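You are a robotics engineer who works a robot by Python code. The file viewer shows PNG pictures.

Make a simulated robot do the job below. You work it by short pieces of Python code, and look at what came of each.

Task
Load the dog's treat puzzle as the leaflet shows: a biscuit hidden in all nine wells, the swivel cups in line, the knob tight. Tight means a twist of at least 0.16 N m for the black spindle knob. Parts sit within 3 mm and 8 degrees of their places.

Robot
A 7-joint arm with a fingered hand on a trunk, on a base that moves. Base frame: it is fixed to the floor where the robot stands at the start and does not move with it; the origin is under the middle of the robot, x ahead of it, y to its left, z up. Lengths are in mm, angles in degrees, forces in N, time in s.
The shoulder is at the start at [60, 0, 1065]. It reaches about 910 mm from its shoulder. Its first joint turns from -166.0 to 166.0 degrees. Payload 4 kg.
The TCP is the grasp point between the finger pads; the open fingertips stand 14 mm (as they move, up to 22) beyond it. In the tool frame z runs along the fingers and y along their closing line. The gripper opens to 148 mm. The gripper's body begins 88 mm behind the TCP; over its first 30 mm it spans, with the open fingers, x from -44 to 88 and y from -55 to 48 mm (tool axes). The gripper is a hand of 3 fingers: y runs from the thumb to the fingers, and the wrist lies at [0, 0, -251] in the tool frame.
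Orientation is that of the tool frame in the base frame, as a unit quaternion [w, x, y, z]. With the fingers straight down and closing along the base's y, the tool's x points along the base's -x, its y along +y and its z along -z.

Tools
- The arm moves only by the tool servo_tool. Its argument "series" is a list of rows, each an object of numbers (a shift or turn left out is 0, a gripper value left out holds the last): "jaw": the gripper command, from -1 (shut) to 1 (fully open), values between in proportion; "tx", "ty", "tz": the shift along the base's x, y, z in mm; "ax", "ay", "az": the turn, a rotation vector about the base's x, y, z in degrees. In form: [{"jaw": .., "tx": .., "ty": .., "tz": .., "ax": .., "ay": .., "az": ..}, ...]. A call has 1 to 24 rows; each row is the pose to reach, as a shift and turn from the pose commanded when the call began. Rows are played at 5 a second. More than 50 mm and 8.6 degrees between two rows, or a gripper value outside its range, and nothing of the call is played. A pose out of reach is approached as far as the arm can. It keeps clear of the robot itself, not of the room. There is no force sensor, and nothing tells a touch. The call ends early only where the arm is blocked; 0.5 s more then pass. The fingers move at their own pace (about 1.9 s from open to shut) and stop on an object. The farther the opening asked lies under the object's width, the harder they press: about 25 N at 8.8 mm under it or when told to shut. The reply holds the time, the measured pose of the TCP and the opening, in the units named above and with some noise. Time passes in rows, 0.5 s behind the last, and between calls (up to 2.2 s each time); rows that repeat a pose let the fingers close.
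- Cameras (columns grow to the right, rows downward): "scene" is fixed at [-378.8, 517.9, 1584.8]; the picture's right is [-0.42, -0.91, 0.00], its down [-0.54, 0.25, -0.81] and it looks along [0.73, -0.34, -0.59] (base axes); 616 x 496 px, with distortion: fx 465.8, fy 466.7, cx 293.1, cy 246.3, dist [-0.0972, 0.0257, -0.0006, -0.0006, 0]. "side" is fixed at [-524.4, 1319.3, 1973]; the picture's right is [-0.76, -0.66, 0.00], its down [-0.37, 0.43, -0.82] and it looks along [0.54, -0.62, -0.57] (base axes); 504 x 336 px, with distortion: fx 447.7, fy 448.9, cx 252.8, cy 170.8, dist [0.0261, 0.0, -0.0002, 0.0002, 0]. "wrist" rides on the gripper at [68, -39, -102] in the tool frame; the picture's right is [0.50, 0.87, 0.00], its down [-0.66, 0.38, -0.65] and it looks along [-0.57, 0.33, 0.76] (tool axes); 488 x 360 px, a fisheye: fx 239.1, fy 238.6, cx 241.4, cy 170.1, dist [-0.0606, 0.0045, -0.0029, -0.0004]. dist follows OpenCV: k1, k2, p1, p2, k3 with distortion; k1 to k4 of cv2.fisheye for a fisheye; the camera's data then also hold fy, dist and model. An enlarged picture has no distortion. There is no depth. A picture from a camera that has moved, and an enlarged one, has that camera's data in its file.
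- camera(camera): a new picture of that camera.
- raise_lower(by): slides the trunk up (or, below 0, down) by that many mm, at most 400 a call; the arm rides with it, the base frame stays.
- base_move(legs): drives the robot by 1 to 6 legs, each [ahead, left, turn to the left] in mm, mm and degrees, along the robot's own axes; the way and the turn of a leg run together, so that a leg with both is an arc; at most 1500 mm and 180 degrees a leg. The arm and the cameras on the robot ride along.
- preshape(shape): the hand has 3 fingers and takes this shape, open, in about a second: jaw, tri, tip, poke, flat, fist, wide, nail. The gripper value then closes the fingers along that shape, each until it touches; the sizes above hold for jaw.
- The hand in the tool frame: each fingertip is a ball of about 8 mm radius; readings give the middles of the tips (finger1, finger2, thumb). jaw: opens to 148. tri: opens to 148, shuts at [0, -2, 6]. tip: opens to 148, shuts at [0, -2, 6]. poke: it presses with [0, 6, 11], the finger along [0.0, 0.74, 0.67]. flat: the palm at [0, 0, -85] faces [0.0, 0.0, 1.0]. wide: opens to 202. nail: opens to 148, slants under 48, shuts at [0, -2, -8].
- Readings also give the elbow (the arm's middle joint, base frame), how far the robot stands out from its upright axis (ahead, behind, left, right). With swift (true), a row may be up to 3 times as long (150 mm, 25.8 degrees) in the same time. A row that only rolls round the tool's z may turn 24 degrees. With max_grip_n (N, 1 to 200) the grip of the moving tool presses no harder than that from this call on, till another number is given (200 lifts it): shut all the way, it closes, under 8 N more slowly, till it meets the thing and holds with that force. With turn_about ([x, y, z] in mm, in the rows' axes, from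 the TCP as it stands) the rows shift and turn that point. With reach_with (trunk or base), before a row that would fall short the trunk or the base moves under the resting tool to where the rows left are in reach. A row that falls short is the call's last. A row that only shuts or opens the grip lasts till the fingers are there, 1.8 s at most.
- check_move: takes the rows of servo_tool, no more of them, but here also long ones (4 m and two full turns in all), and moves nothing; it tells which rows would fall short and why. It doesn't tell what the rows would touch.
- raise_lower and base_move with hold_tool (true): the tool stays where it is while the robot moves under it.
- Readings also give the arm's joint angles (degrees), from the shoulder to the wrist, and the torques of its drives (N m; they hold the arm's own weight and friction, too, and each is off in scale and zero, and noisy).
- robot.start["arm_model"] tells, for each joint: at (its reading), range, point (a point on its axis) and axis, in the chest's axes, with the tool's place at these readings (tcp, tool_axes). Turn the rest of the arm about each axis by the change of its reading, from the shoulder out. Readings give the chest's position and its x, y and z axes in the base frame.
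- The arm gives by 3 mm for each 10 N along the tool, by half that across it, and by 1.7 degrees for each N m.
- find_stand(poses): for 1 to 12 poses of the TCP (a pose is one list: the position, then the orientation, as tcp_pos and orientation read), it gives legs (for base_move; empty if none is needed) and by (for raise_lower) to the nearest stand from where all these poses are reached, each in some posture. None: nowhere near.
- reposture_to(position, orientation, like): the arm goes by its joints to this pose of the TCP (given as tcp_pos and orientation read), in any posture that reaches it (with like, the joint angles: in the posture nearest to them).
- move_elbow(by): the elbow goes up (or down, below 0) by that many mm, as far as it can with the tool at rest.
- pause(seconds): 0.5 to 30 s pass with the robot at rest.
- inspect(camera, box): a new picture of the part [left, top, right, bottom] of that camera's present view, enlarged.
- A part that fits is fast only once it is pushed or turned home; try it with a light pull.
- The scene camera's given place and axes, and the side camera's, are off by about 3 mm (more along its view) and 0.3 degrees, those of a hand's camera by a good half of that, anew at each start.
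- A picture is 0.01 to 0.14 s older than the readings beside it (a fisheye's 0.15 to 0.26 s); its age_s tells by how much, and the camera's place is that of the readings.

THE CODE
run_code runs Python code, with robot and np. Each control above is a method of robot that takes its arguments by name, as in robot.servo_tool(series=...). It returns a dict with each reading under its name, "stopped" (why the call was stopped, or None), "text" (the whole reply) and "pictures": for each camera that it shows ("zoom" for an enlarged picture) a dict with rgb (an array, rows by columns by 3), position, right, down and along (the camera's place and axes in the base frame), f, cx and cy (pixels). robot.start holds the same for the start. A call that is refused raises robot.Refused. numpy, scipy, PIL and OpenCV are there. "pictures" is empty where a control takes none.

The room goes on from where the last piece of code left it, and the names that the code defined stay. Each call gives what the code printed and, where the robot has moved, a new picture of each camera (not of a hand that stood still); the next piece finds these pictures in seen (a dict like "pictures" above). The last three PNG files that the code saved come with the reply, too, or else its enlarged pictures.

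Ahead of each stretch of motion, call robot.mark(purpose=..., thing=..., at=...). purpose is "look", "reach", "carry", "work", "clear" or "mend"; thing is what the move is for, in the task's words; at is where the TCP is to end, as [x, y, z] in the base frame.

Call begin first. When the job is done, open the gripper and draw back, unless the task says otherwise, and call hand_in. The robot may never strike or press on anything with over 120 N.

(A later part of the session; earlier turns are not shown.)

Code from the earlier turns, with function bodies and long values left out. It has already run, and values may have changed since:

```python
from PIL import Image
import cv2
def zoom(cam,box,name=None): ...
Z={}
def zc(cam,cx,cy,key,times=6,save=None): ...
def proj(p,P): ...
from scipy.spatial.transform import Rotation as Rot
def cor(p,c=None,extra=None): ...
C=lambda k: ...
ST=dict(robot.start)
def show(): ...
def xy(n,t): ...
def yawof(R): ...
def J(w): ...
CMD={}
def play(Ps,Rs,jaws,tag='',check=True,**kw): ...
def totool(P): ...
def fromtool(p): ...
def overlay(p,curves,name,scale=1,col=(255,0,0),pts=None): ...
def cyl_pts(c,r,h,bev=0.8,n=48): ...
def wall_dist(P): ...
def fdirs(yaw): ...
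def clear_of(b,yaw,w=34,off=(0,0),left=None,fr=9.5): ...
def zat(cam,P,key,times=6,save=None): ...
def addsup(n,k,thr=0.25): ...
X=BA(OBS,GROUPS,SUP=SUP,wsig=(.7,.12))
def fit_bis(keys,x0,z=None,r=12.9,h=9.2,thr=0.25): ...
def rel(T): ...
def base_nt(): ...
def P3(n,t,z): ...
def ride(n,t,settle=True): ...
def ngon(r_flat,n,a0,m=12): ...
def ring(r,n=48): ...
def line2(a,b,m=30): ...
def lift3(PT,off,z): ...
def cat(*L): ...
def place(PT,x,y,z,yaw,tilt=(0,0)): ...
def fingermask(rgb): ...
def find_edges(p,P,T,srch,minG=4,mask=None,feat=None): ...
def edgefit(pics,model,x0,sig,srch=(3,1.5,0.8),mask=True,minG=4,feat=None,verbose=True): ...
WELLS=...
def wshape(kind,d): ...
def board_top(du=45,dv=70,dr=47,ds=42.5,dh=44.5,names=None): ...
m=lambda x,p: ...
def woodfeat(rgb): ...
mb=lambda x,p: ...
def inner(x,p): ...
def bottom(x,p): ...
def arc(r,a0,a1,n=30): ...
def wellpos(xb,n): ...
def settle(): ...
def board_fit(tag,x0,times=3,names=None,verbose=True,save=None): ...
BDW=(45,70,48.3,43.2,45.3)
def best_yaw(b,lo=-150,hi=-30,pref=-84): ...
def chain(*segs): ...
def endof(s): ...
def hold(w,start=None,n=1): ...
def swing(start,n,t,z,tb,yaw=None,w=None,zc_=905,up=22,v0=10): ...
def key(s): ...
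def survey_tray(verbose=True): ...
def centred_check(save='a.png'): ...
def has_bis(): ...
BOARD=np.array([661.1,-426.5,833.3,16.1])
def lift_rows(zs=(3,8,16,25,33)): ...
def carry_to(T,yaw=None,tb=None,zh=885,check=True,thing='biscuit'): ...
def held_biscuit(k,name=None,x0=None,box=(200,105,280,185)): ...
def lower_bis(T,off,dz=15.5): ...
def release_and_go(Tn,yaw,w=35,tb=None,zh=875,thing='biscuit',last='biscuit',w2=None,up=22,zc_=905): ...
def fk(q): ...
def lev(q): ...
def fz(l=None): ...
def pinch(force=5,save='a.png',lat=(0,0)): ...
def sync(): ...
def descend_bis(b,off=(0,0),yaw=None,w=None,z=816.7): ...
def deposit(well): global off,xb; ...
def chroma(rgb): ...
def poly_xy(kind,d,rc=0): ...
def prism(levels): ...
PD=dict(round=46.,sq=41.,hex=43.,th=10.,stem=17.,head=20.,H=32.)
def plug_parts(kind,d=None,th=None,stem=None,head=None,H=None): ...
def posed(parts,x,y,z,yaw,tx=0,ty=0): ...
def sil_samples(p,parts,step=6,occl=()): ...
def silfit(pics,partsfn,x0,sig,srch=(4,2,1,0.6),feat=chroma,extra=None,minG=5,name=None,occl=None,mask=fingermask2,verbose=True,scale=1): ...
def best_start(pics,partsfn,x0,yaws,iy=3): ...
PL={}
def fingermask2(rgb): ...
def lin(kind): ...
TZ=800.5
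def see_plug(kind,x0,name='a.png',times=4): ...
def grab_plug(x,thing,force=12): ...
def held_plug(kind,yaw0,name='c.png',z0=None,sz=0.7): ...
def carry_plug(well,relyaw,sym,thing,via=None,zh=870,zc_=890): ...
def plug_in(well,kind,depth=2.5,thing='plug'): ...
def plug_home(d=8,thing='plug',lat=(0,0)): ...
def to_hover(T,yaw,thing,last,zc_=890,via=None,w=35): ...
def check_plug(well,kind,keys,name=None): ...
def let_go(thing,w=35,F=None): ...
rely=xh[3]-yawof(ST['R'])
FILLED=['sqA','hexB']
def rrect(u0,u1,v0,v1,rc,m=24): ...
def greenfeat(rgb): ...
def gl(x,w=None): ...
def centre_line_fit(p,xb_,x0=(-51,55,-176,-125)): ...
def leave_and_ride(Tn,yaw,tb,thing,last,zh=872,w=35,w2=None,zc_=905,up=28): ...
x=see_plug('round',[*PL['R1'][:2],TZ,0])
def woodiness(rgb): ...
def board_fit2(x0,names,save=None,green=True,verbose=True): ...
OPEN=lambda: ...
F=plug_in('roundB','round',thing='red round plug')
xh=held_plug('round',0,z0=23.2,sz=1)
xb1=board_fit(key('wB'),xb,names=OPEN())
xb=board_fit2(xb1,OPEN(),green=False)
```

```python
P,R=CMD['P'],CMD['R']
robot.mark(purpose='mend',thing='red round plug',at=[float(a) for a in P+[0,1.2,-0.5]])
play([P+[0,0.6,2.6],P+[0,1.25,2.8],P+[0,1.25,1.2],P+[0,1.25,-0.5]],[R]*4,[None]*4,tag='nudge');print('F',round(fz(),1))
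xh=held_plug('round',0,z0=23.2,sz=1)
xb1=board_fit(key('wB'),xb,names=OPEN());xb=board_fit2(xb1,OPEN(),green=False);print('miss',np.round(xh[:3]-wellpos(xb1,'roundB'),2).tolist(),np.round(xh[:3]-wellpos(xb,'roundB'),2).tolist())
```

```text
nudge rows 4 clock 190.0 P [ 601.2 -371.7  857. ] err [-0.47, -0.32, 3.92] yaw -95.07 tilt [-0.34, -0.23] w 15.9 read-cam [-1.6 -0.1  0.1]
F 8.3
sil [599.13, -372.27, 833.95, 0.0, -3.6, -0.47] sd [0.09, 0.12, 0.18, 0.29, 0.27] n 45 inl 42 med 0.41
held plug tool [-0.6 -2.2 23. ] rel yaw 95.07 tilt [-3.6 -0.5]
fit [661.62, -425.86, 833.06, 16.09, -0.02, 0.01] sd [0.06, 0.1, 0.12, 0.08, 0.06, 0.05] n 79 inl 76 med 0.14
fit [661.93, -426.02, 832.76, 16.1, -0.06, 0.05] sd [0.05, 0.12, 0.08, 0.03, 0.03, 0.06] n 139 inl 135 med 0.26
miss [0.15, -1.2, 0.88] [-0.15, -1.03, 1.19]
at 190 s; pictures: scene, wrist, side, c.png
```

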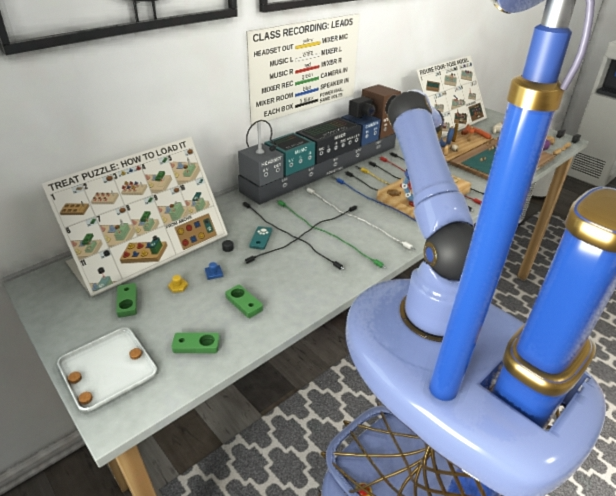

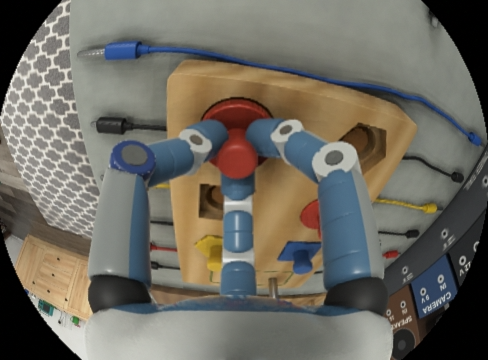

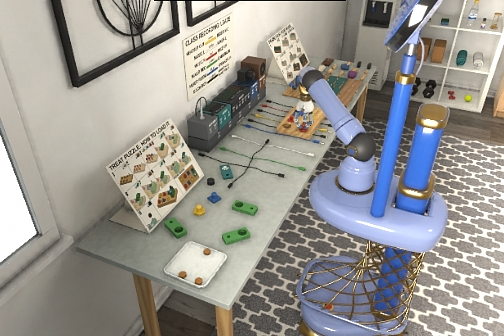

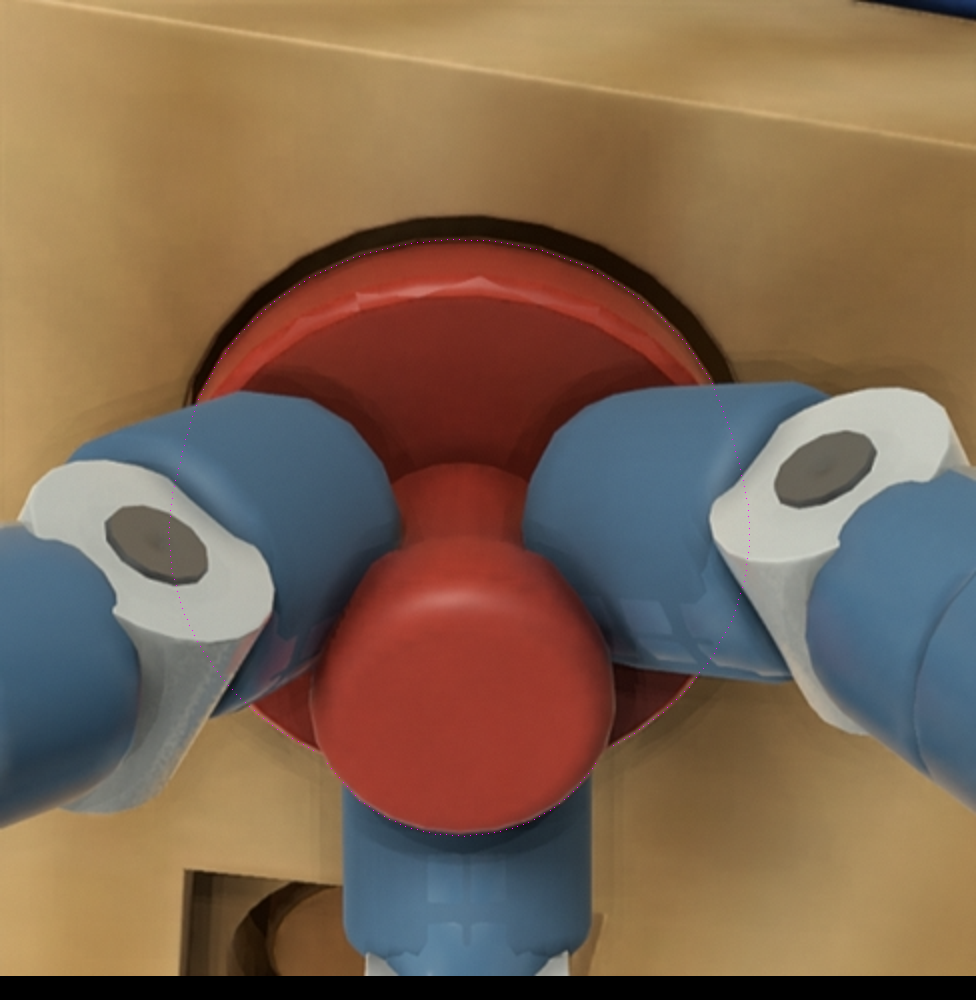

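```python
P,R=CMD['P'],CMD['R']
play([P+[0,0.1,3.5],P+[0,0.2,6.5]],[R]*2,[None]*2,tag='lift clear');settle();print('F',round(fz(),1))
xh=held_plug('round',0,z0=23.2,sz=1)
xb1=board_fit(key('wB'),xb,names=OPEN());xb=board_fit2(xb1,OPEN(),green=False);print('miss',np.round(xh[:3]-wellpos(xb1,'roundB'),2).tolist(),np.round(xh[:3]-wellpos(xb,'roundB'),2).tolist())
```

```text
lift clear rows 2 clock 190.9 P [ 601.2 -373.9  859.3] err [-0.53, -2.7, -0.23] yaw -95.00 tilt [-0.01, -0.14] w 15.3 read-cam [-0.3 -0.  -1.3]
settled P [ 601.2 -373.7  859.3] err [-0.5, -2.54, -0.27] yaw -94.98 tilt [0.02, -0.14] w 15.3 tips [[12.2, 5.6, 5.1], [-12.1, 5.8, 5.7], [0.3, -14.8, 4.4]] tq [-0.22, -15.76, -4.32, -4.97, 0.0, -0.07, -0.06]
F -0.0
sil [599.13, -373.33, 836.38, 0.0, -0.7, 0.33] sd [0.06, 0.08, 0.15, 0.25, 0.22] n 66 inl 66 med 0.20
held plug tool [ 0.2 -2.2 22.9] rel yaw 94.98 tilt [-0.7  0.3]
fit [661.55, -427.77, 833.51, 16.02, -0.01, 0.0] sd [0.06, 0.09, 0.12, 0.08, 0.05, 0.05] n 83 inl 81 med 0.18
fit [661.9, -427.95, 833.2, 16.09, -0.01, 0.03] sd [0.05, 0.12, 0.08, 0.02, 0.03, 0.05] n 143 inl 133 med 0.26
miss [0.15, -0.43, 2.87] [-0.13, -0.17, 3.19]
at 191 s; pictures: scene, wrist, side, c.png
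```

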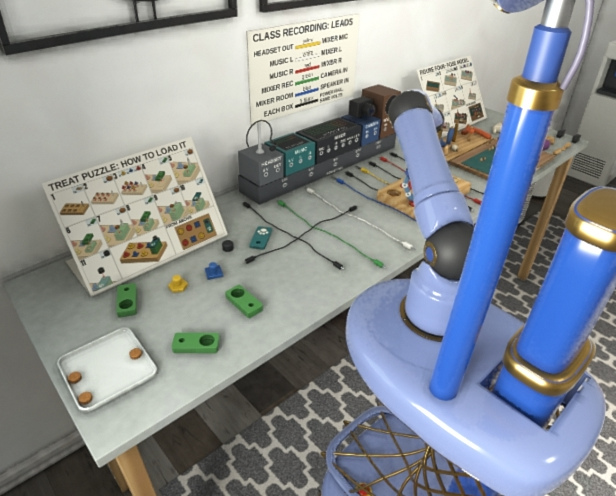

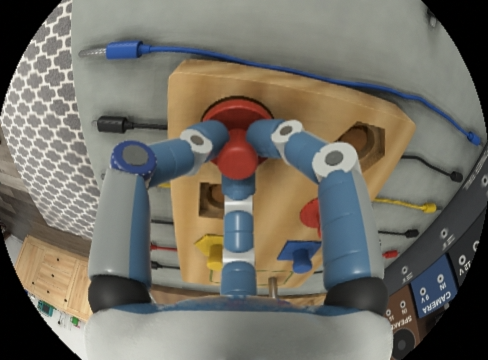

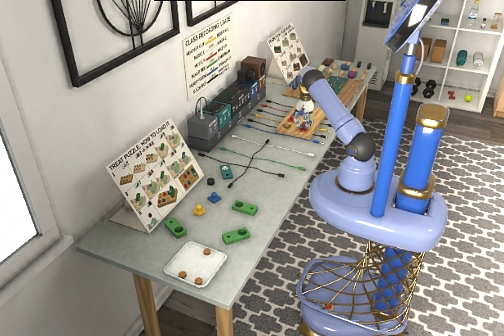

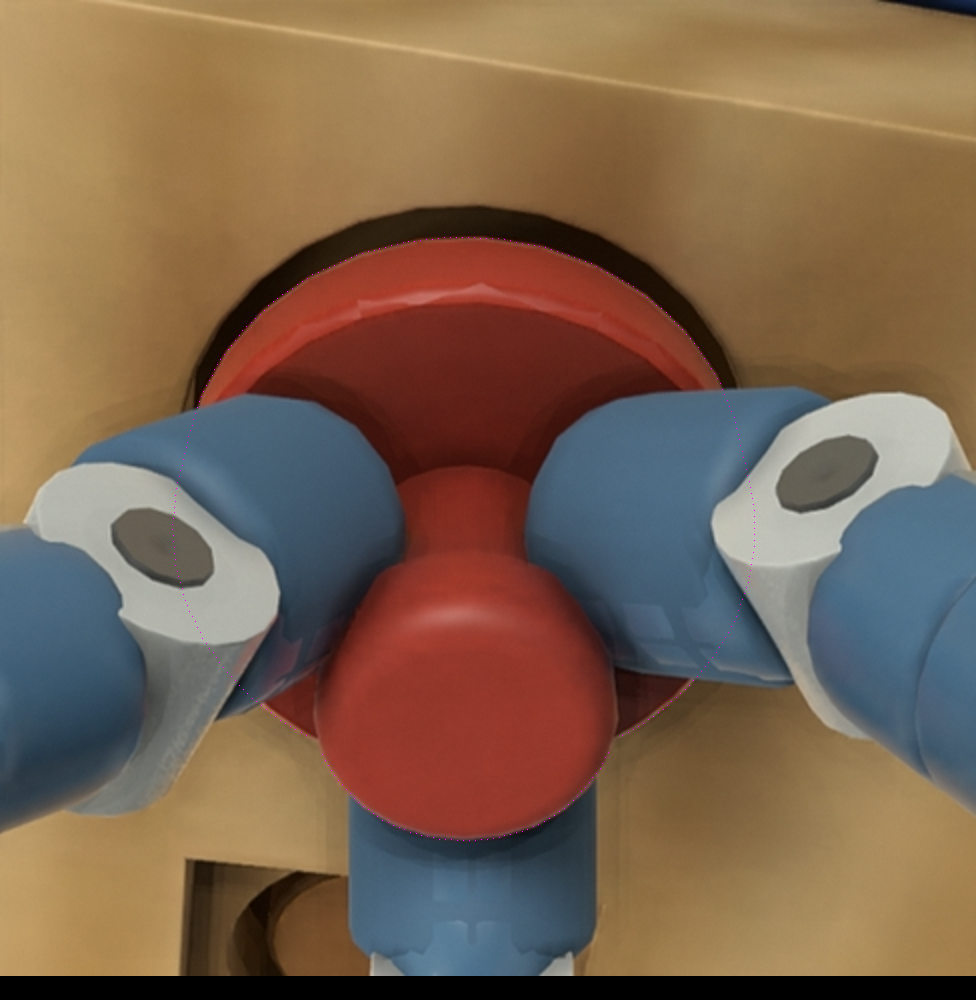

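```python
PD.update(round=46.85,sq=41.8,hex=43.85,head=21.75,H=32.8)
xh=held_plug('round',0,z0=24.3,sz=1);xb=(xb+xb1)/2;miss=xh[:3]-wellpos(xb,'roundB');print(np.round(miss,2).tolist())
P,R=CMD['P'],CMD['R'];l=-miss*[1,1,0]
robot.mark(purpose='carry',thing='red round plug',at=[float(a) for a in P+l-[0,0,5]])
play([P+l,P+l-[0,0,1.5],P+l-[0,0,3.2],P+l-[0,0,miss[2]+2.8]],[R]*4,[None]*4,tag='in');F=fz();print('F',round(F,1))
if F<3: plug_home(6.3,'red round plug')
Z['tmp']=zoom('wrist',[180,75,302,197],'b.png')
```

```text
sil [599.41, -373.98, 835.31, 0.0, -0.71, 0.37] sd [0.06, 0.09, 0.16, 0.27, 0.23] n 62 inl 62 med 0.21
held plug tool [-0.4 -1.8 23.9] rel yaw 94.98 tilt [-0.7  0.4]
[0.28, -0.94, 1.96]
in rows 4 clock 192.4 P [ 601.3 -372.2  853.3] err [-0.12, -1.99, -1.5] yaw -94.97 tilt [0.06, -0.08] w 15.3 read-cam [0.5 1.6 0.8]
F -0.3
home rows 3 clock 193.3 P [ 600.  -371.2  850.6] err [-1.39, -0.98, 2.14] yaw -94.91 tilt [-0.12, -0.28] w 14.9 read-cam [-0.7  0.5  0.5]
F 5.9 tips [[12.2, 5.6, 5.1], [-12.1, 5.8, 5.7], [0.3, -14.8, 4.4]]
at 193 s; pictures: scene, wrist, side, c.png, b.png
```

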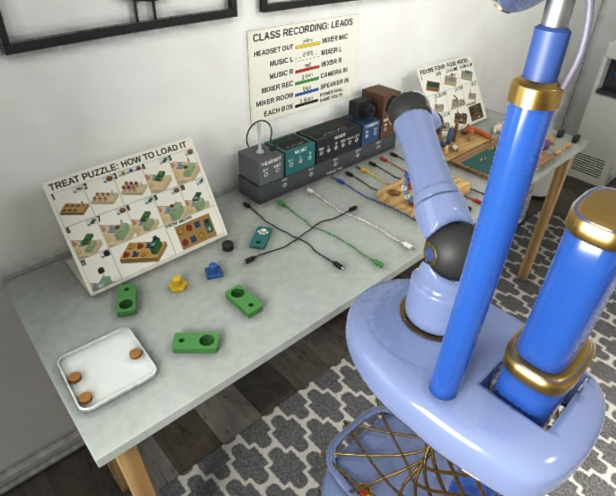

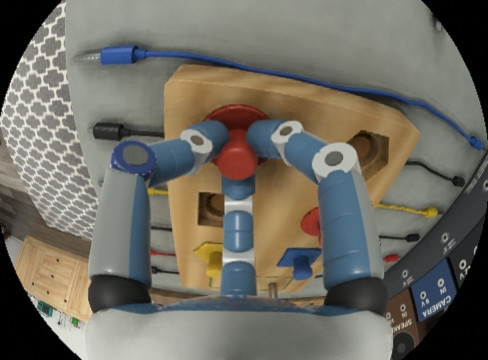

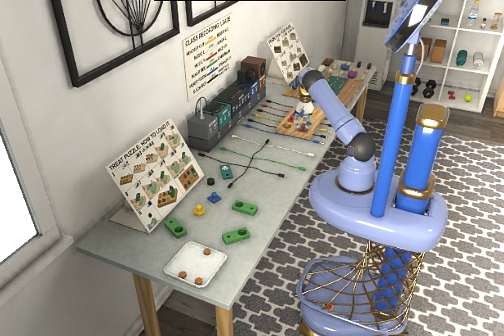

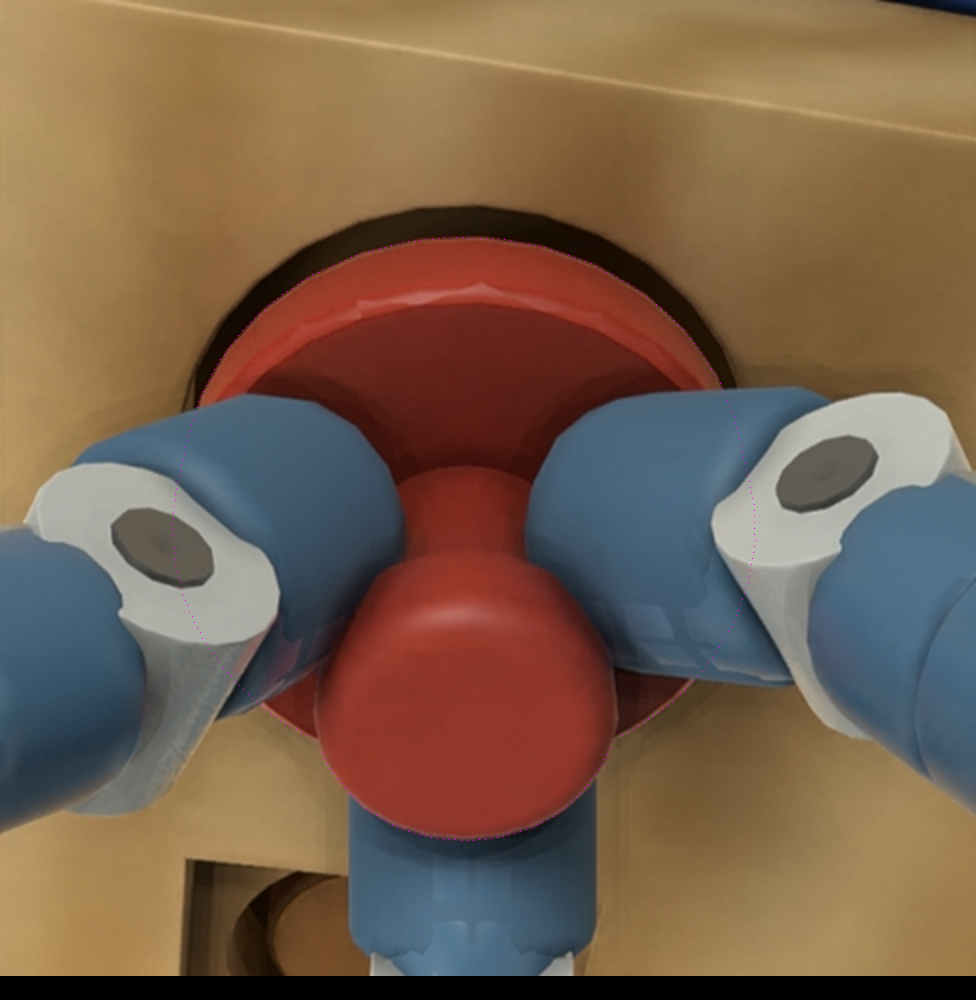

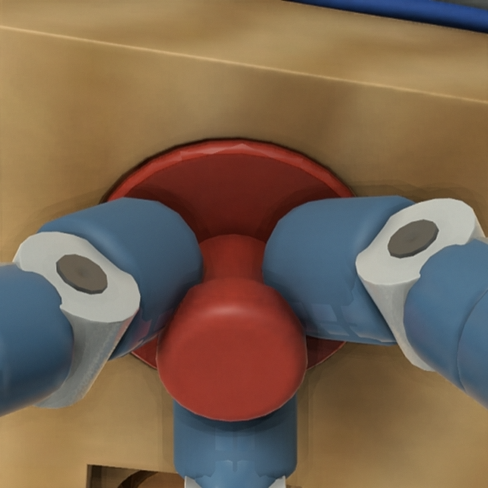

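```python
k=key('whp');Z[k]=zoom('wrist',[180,75,302,197])
xb1=board_fit(key('wB'),xb,names=['hexA','sqB']);xb=board_fit2(xb1,['hexA','sqB'],green=False)
def fn(x):
    parts=plug_parts('round');parts[0]=parts[0].copy();parts[0][:,2]=np.maximum(parts[0][:,2],7.3);return posed(parts,*x)
x=silfit([C(k)],fn,[*fromtool([0,-1,24]),0,0,0],[3,3,2,0,.3,.3],feat=lin('round'),srch=(2,1,.5));print('seated',np.round(x[:3]-wellpos(xb,'roundB'),2).tolist(),totool(x[:3]))
FILLED.append('roundB')
to_hover(np.r_[PL['B1'][:2],872],-118,'blue square plug','red round plug',zc_=892)
x=see_plug('sq',[*PL['B1'][:2],TZ,84])
assert np.hypot(*(x[:2]-ST['P'][:2]))<8
rely=x[3]-yawof(ST['R'])-2
grab_plug(x,'blue square plug')
carry_plug('sqB',rely,90,'blue square plug',via=xy(520,-480),zh=866,zc_=897)
xh=held_plug('sq',yawof(ST['R'])+rely,z0=24.3,sz=1.5)
xb1=board_fit(key('wB'),BOARD,names=OPEN());xb=board_fit2(xb1,OPEN(),green=True,save='b.png');print('miss',xh[:3]-wellpos(xb1,'sqB'),xh[:3]-wellpos(xb,'sqB'),(xh[3]-xb[3]+45)%90-45)
```

```text
fit [661.0, -426.95, 833.17, 16.17, -0.0, 0.0] sd [0.1, 0.1, 0.12, 0.09, 0.05, 0.05] n 53 inl 52 med 0.10
fit [661.37, -427.09, 832.88, 16.15, -0.08, 0.03] sd [0.05, 0.12, 0.07, 0.03, 0.03, 0.05] n 119 inl 113 med 0.14
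sil [598.56, -371.83, 826.3, 0.0, 0.13, 0.07] sd [0.08, 0.12, 0.18, 0.22, 0.18] n 58 inl 57 med 0.18
seated [-0.1, 0.55, -6.58] [-0.7 -1.5 24.3]
release rows 3 clock 194.5 P [ 600.2 -371.1  848.4] err [-1.18, -0.84, -1.75] yaw -94.96 tilt [-0.08, -0.1] w 45.1 read-cam [0.4 0.7 0.5]
hover rows 20 clock 198.9 P [566.3 303.8 872.1] err [-1.35, -1.72, 0.09] yaw -117.92 tilt [0.09, -0.26] w 33.6 read-cam [-0.5  1.1  0.5]
sil [566.41, 305.65, 797.92, 83.9] sd [0.03, 0.09, 0.19, 0.11] n 94 inl 94 med 0.12
grab rows 7 clock 201.7 P [567.7 307.8 827.6] err [-0.05, 0.43, -0.22] yaw -117.95 tilt [0.11, -0.37] w 13.7 read-cam [-0.7 -0.7 -1. ]
tips [[13.7, 7.1, 4.9], [-12.7, 7.7, 4.5], [0.4, -13.8, 4.6]] r [15.4 14.9 13.8] F -0.1
carry rows 23 clock 206.8 P [ 616.2 -440.7  865.9] err [-1.65, -1.7, -0.08] yaw -93.60 tilt [-0.08, -0.03] w 13.5 read-cam [-1.3  1.2 -0.4]
settled P [ 616.3 -440.5  866. ] err [-1.6, -1.53, -0.04] yaw -93.58 tilt [-0.11, -0.05] w 13.5 tips [[11.7, 7.5, 4.8], [-13.2, 6.7, 6.1], [0.4, -13.8, 4.6]] tq [-0.19, -17.63, -3.68, -5.05, -0.02, -0.08, -0.07]
sil [616.84, -441.11, 841.39, 107.19, 0.64, 1.34] sd [0.07, 0.11, 0.17, 0.12, 0.24, 0.18] n 56 inl 56 med 0.11
held plug tool [-0.5  0.6 24.6] rel yaw 200.77 tilt [0.6 1.3]
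fit [661.26, -427.06, 834.02, 15.98, 0.0, -0.0] sd [0.22, 0.21, 0.39, 0.27, 0.05, 0.05] n 45 inl 45 med 0.11
fit [661.66, -426.92, 833.64, 15.95, -0.09, -0.12] sd [0.06, 0.08, 0.09, 0.03, 0.03, 0.08] n 222 inl 215 med 0.27
miss [-1.2 -1.7  7.4] [-1.6 -1.8  7.7] 1.2426053102161632
at 207 s; pictures: scene, wrist, side, a.png, c.png, b.png
```

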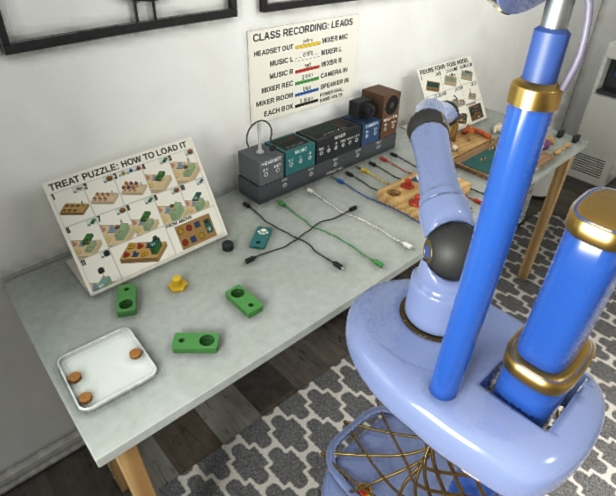

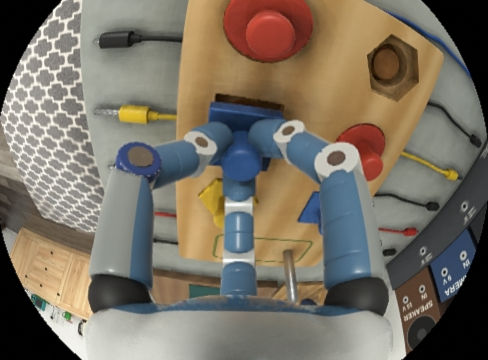

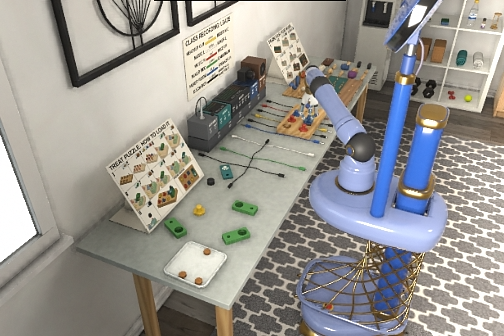

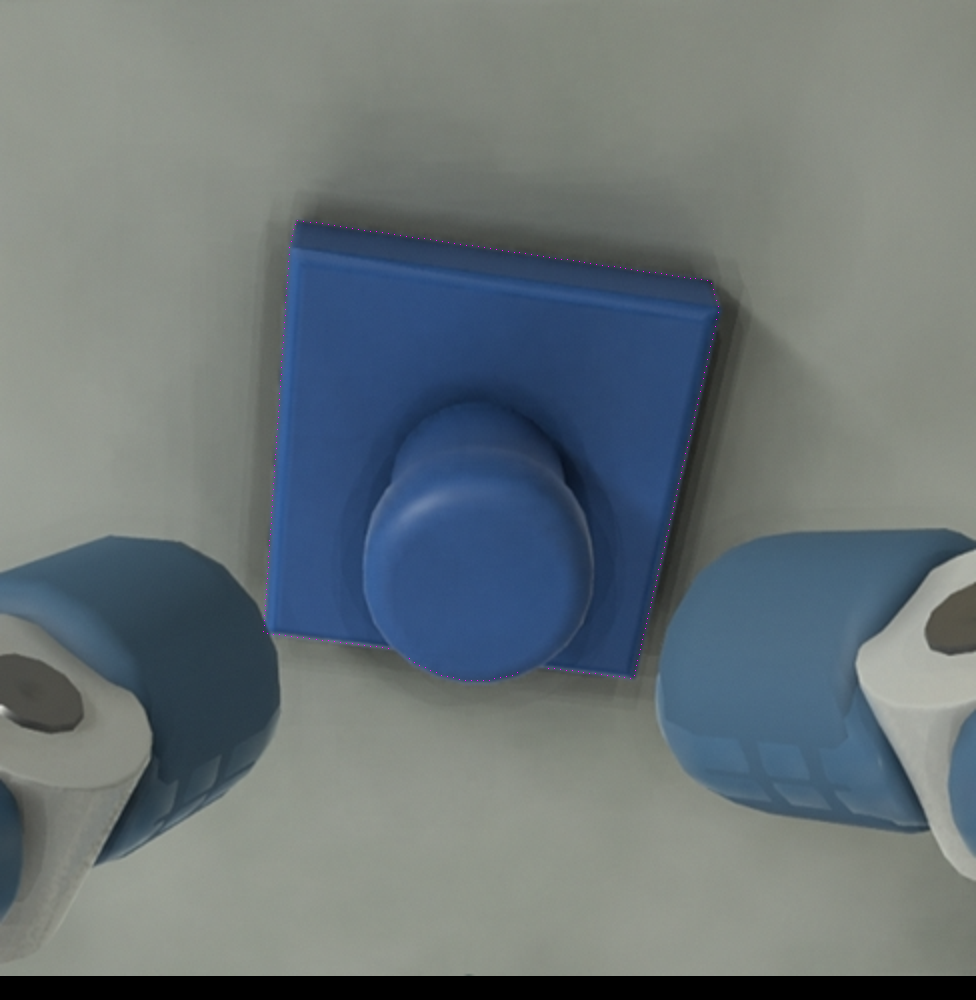

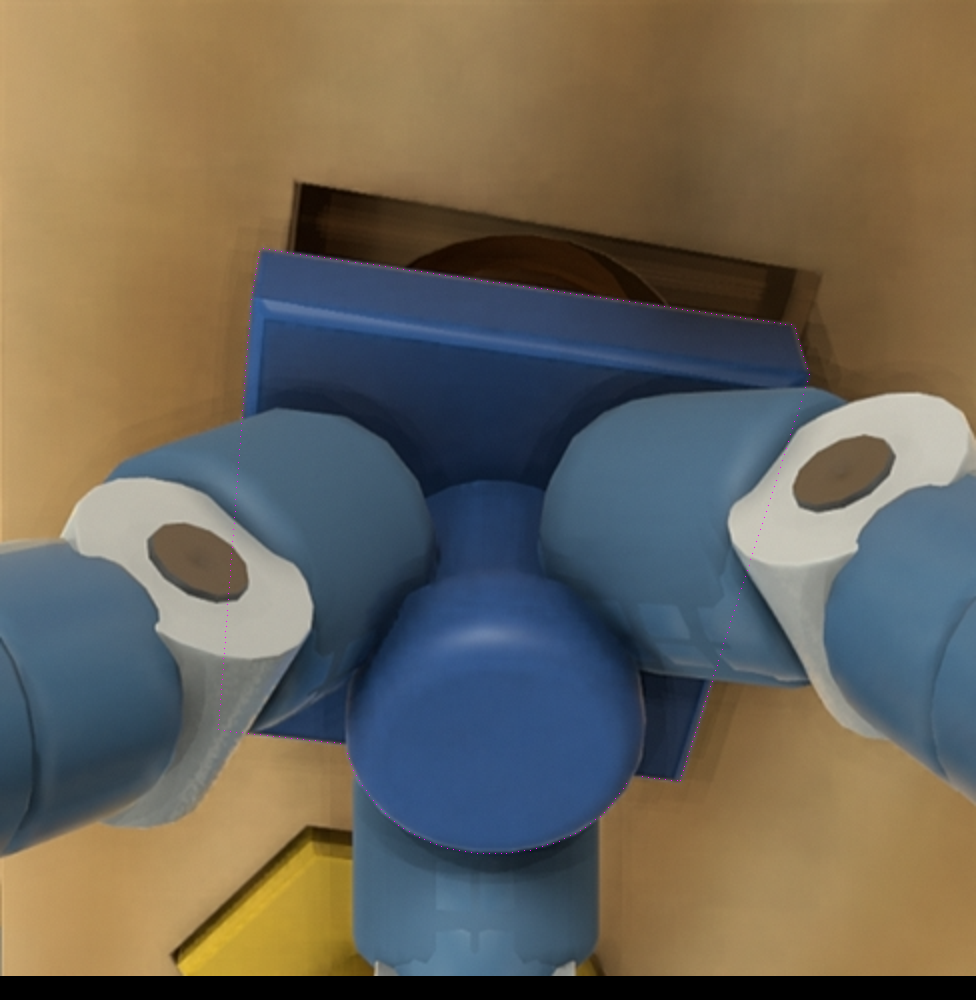

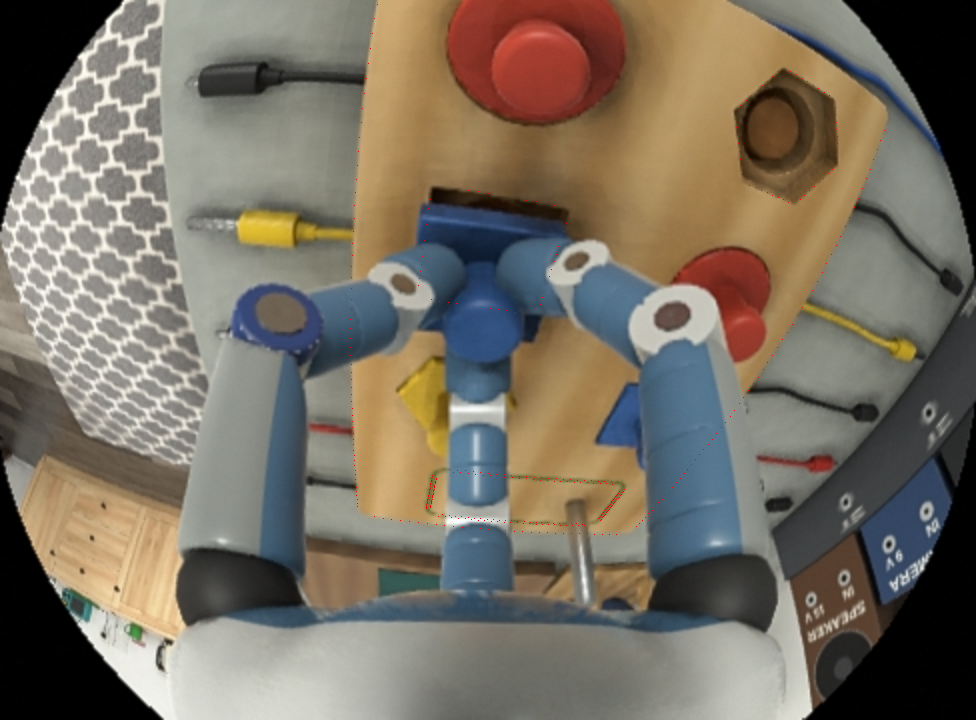

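```python
xb=(xb*0.6+xb1*0.4);xb[3]=16.02;xh[1]-=0.15
F=plug_in('sqB','sq',thing='blue square plug');Z['tmp']=zoom('wrist',[180,75,302,197],'a.png')
if F<3: plug_home(6.3,'blue square plug')
Z['tmp']=zoom('wrist',[180,75,302,197],'b.png')
```

```text
plug in rows 3 clock 208.1 P [ 617.8 -439.9  854.8] err [-1.47, -2.76, -1.14] yaw -94.65 tilt [-0.18, 0.08] w 13.5 read-cam [-0.1  1.9  0.1]
F 0.1
home rows 3 clock 208.8 P [ 617.4 -439.1  851. ] err [-1.88, -1.94, 1.44] yaw -94.58 tilt [-0.13, -0.14] w 13.6 read-cam [ 0.5  1.6 -0.4]
F 4.5 tips [[11.7, 7.5, 4.8], [-13.3, 7.3, 4.6], [0.4, -13.8, 4.6]]
at 209 s; pictures: scene, wrist, side, a.png, b.png
```

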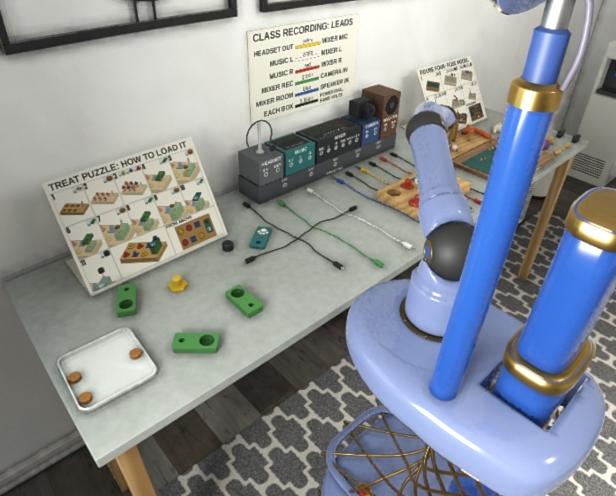

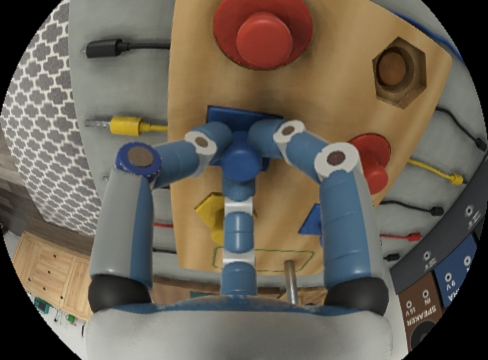

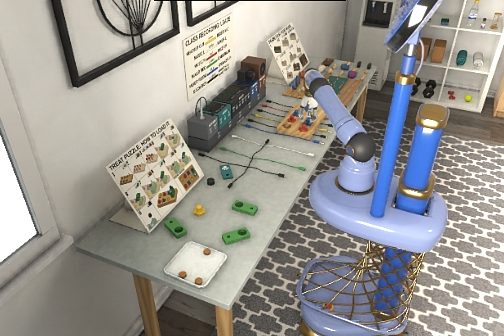

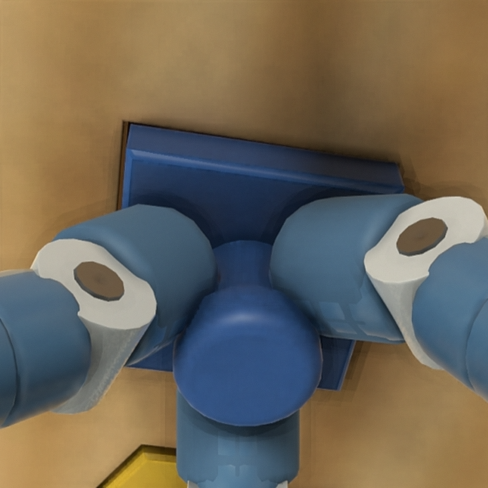

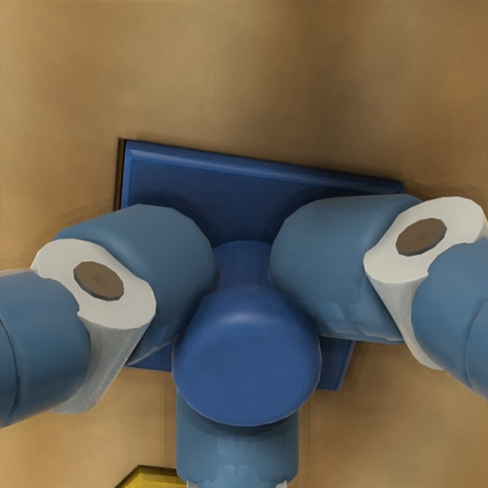

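```python
FILLED.append('sqB')
to_hover(np.r_[PL['Y1'][:2]+[1,0],872],-100,'yellow hexagon plug','blue square plug',zc_=893,via=xy(490,-480))
zat('side',wellpos(BOARD,'sqB'),'dS',6)
x=see_plug('hex',[*PL['Y1'][:2],TZ,16.8])
assert np.hypot(*(x[:2]-ST['P'][:2]))<8
zat('wrist',(X['c1h']+X['c1w'])/2,'wC1',3)
rely=x[3]-yawof(ST['R'])-2
grab_plug(x,'yellow hexagon plug')
carry_plug('hexA',rely,60,'yellow hexagon plug',via=xy(560,-150),zh=866,zc_=885)
xh=held_plug('hex',yawof(ST['R'])+rely,z0=24.3,sz=1.5)
xb=board_fit2(BOARD,OPEN(),green=True,save='b.png');print('miss',xh[:3]-wellpos(xb,'hexA'),(xh[3]-xb[3]+30)%60-30)
```

```text
release rows 3 clock 209.9 P [ 617.5 -439.   850.9] err [-1.79, -1.86, 0.1] yaw -94.58 tilt [-0.09, -0.08] w 35.7 read-cam [ 0.5  1.6 -0.4]
hover rows 24 clock 215.1 P [554.1 404.1 871.4] err [-0.19, -1.46, -0.61] yaw -99.94 tilt [0.12, -0.09] w 36.5 read-cam [ 0.5  1.5 -1.4]
sil [553.9, 404.73, 798.74, 16.82] sd [0.04, 0.09, 0.2, 0.19] n 87 inl 86 med 0.18
grab rows 7 clock 217.9 P [553.5 406.1 827.1] err [-0.55, -0.14, -0.68] yaw -100.07 tilt [0.32, -0.07] w 16.1 read-cam [ 0.2 -0.5 -0.9]
tips [[12.0, 6.4, 5.1], [-13.7, 6.6, 5.5], [0.3, -13.7, 5.0]] r [13.6 15.2 13.7] F 0.5
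carry rows 23 clock 222.9 P [ 684.8 -347.6  864.8] err [-0.08, -0.82, -1.23] yaw -98.88 tilt [0.26, -0.01] w 16.2 read-cam [-0.4  0.5 -0.6]
settled P [ 684.8 -347.5  865. ] err [-0.1, -0.71, -1.05] yaw -98.88 tilt [0.21, -0.05] w 16.2 tips [[11.6, 5.6, 4.9], [-12.9, 6.9, 5.0], [-0.2, -13.2, 4.5]] tq [-0.21, -18.1, -3.56, -5.02, -0.01, -0.08, -0.07]
sil [684.48, -348.76, 840.82, 14.5, 0.6, 0.92] sd [0.06, 0.1, 0.21, 0.25, 0.35, 0.3] n 63 inl 60 med 0.13
held plug tool [-1.4 -0.1 24.1] rel yaw 113.38 tilt [0.6 0.9]
fit [661.15, -426.91, 833.51, 15.98, -0.01, -0.21] sd [0.11, 0.17, 0.08, 0.03, 0.04, 0.1] n 189 inl 189 med 0.29
miss [-0.6 -1.5  7.3] -1.4855304809861174
at 223 s; pictures: scene, wrist, side, a.png, c.png, b.png
```

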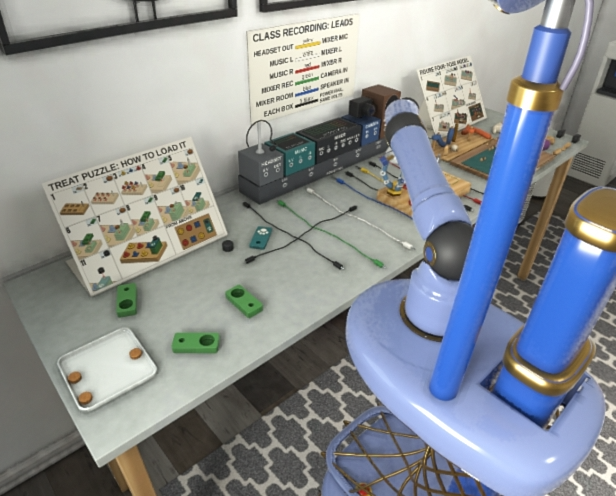

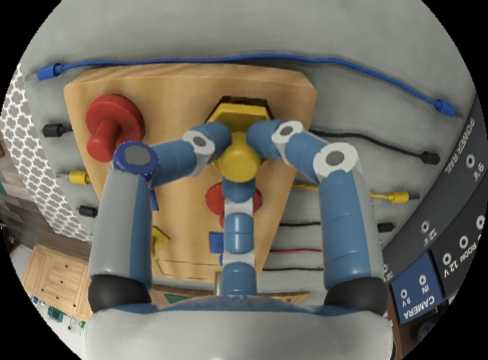

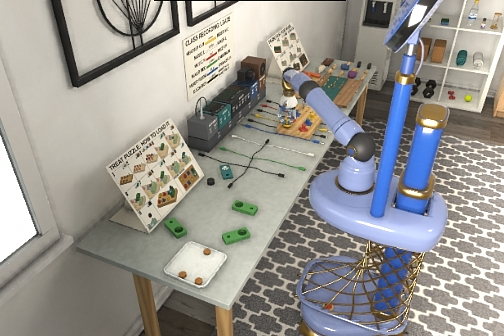

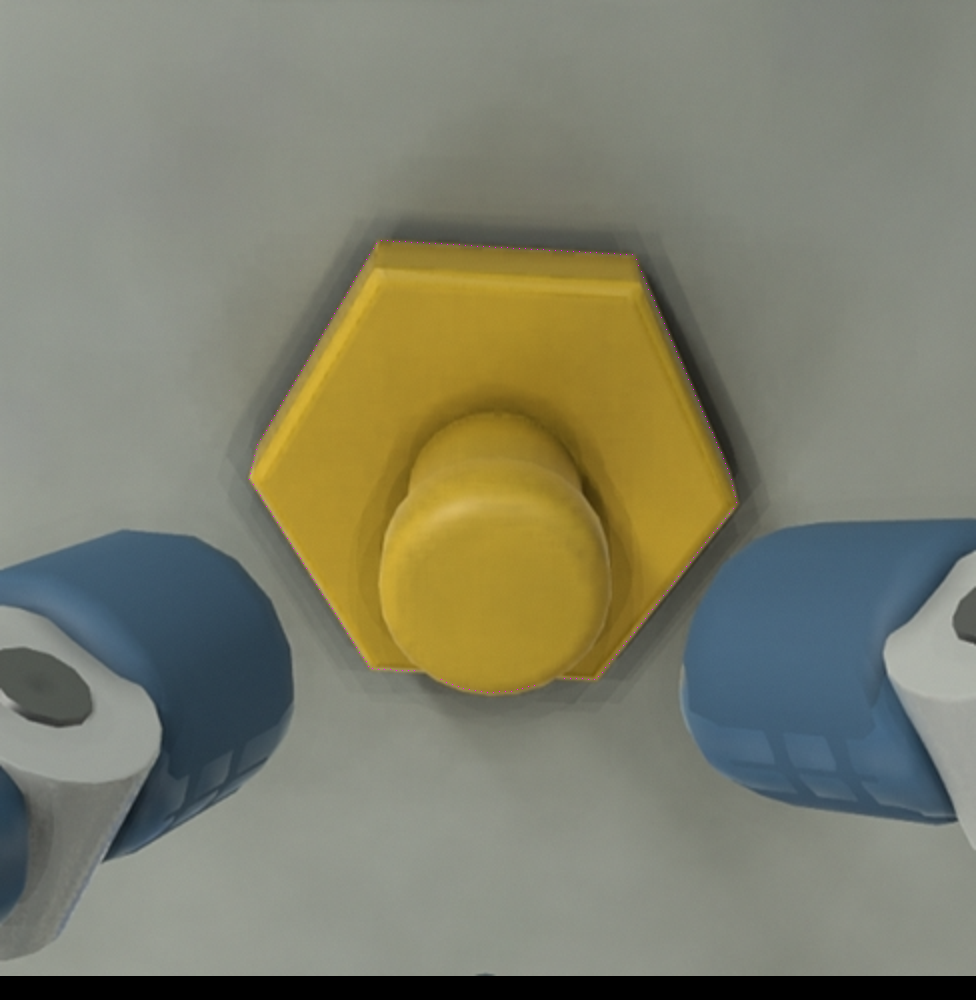

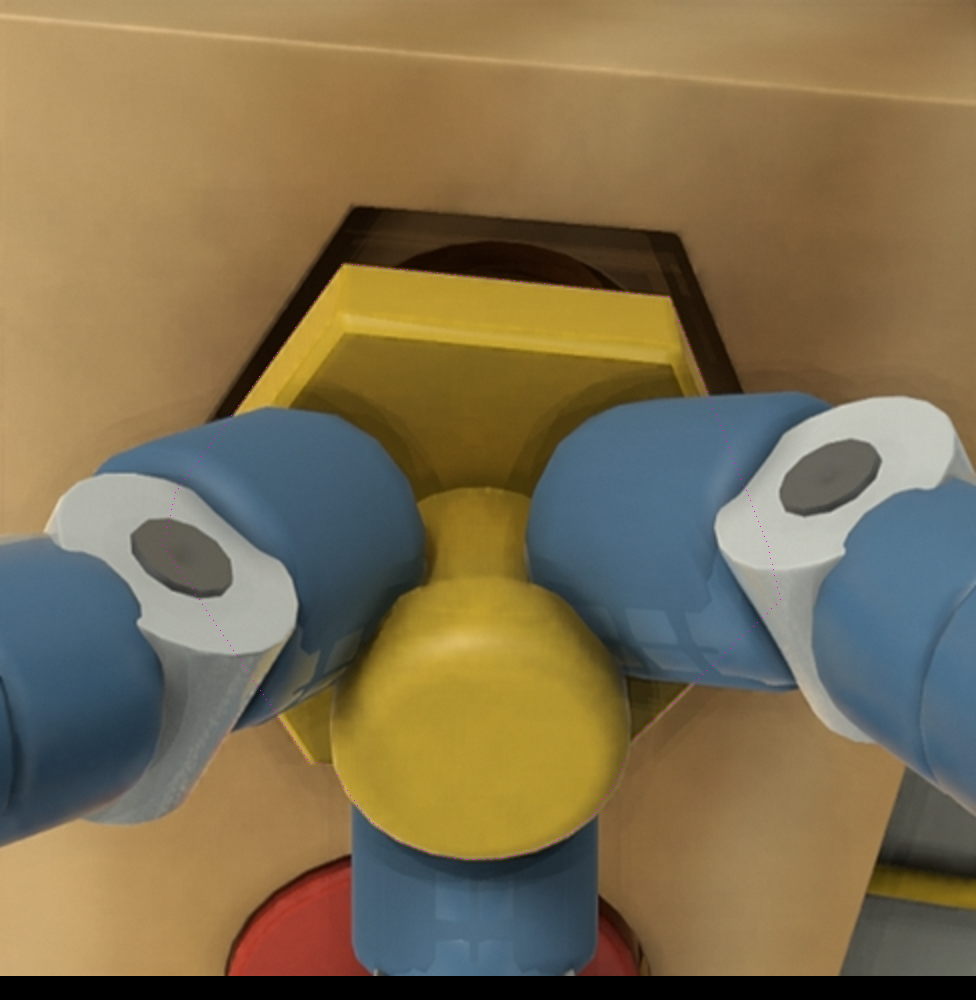

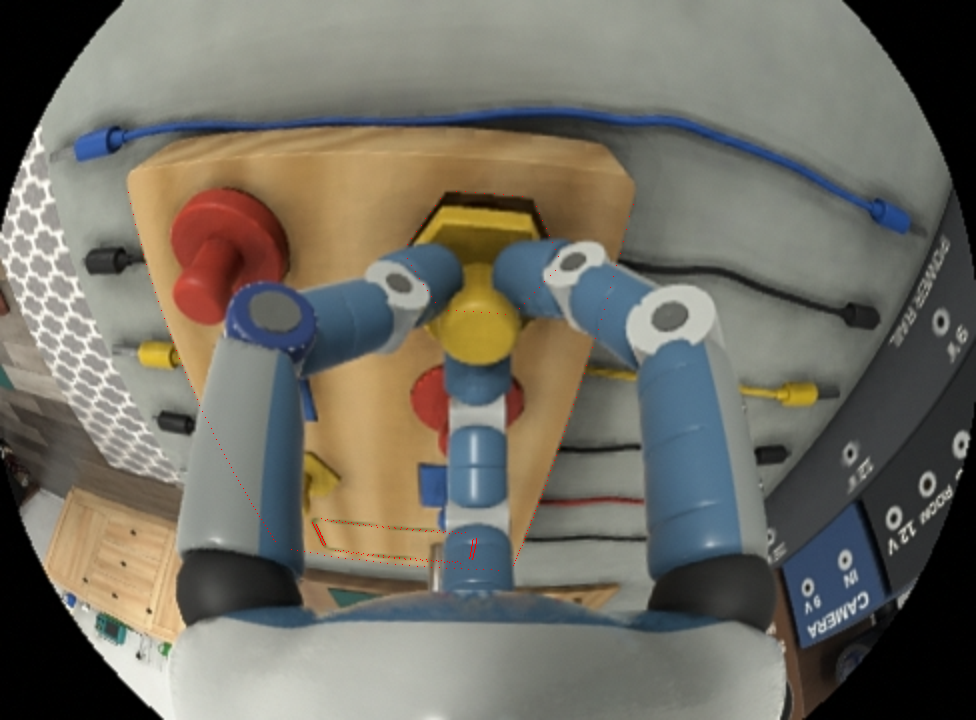

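```python
xh[1]+=0.15
F=plug_in('hexA','hex',thing='yellow hexagon plug');Z['tmp']=zoom('wrist',[180,75,302,197],'a.png')
if F<3: plug_home(6.3,'yellow hexagon plug')
Z['tmp']=zoom('wrist',[180,75,302,197],'b.png')
Image.fromarray(np.hstack([Z['wC1']['rgb'],Z['wC3']['rgb']])).save('c.png')
```

```text
plug in rows 3 clock 224.5 P [ 684.8 -346.6  855.4] err [-0.76, -1.19, -0.79] yaw -97.32 tilt [0.16, -0.0] w 16.2 read-cam [ 0.8  1.1 -0.5]
F 0.8
home rows 3 clock 225.3 P [ 683.  -346.7  851. ] err [-2.61, -1.27, 1.14] yaw -97.27 tilt [0.15, -0.04] w 15.9 read-cam [ 0.6  1.1 -1.1]
F 3.0 tips [[11.6, 5.6, 4.9], [-12.9, 6.9, 5.0], [-0.2, -13.2, 4.5]]
at 225 s; pictures: scene, wrist, side, a.png, b.png, c.png
```

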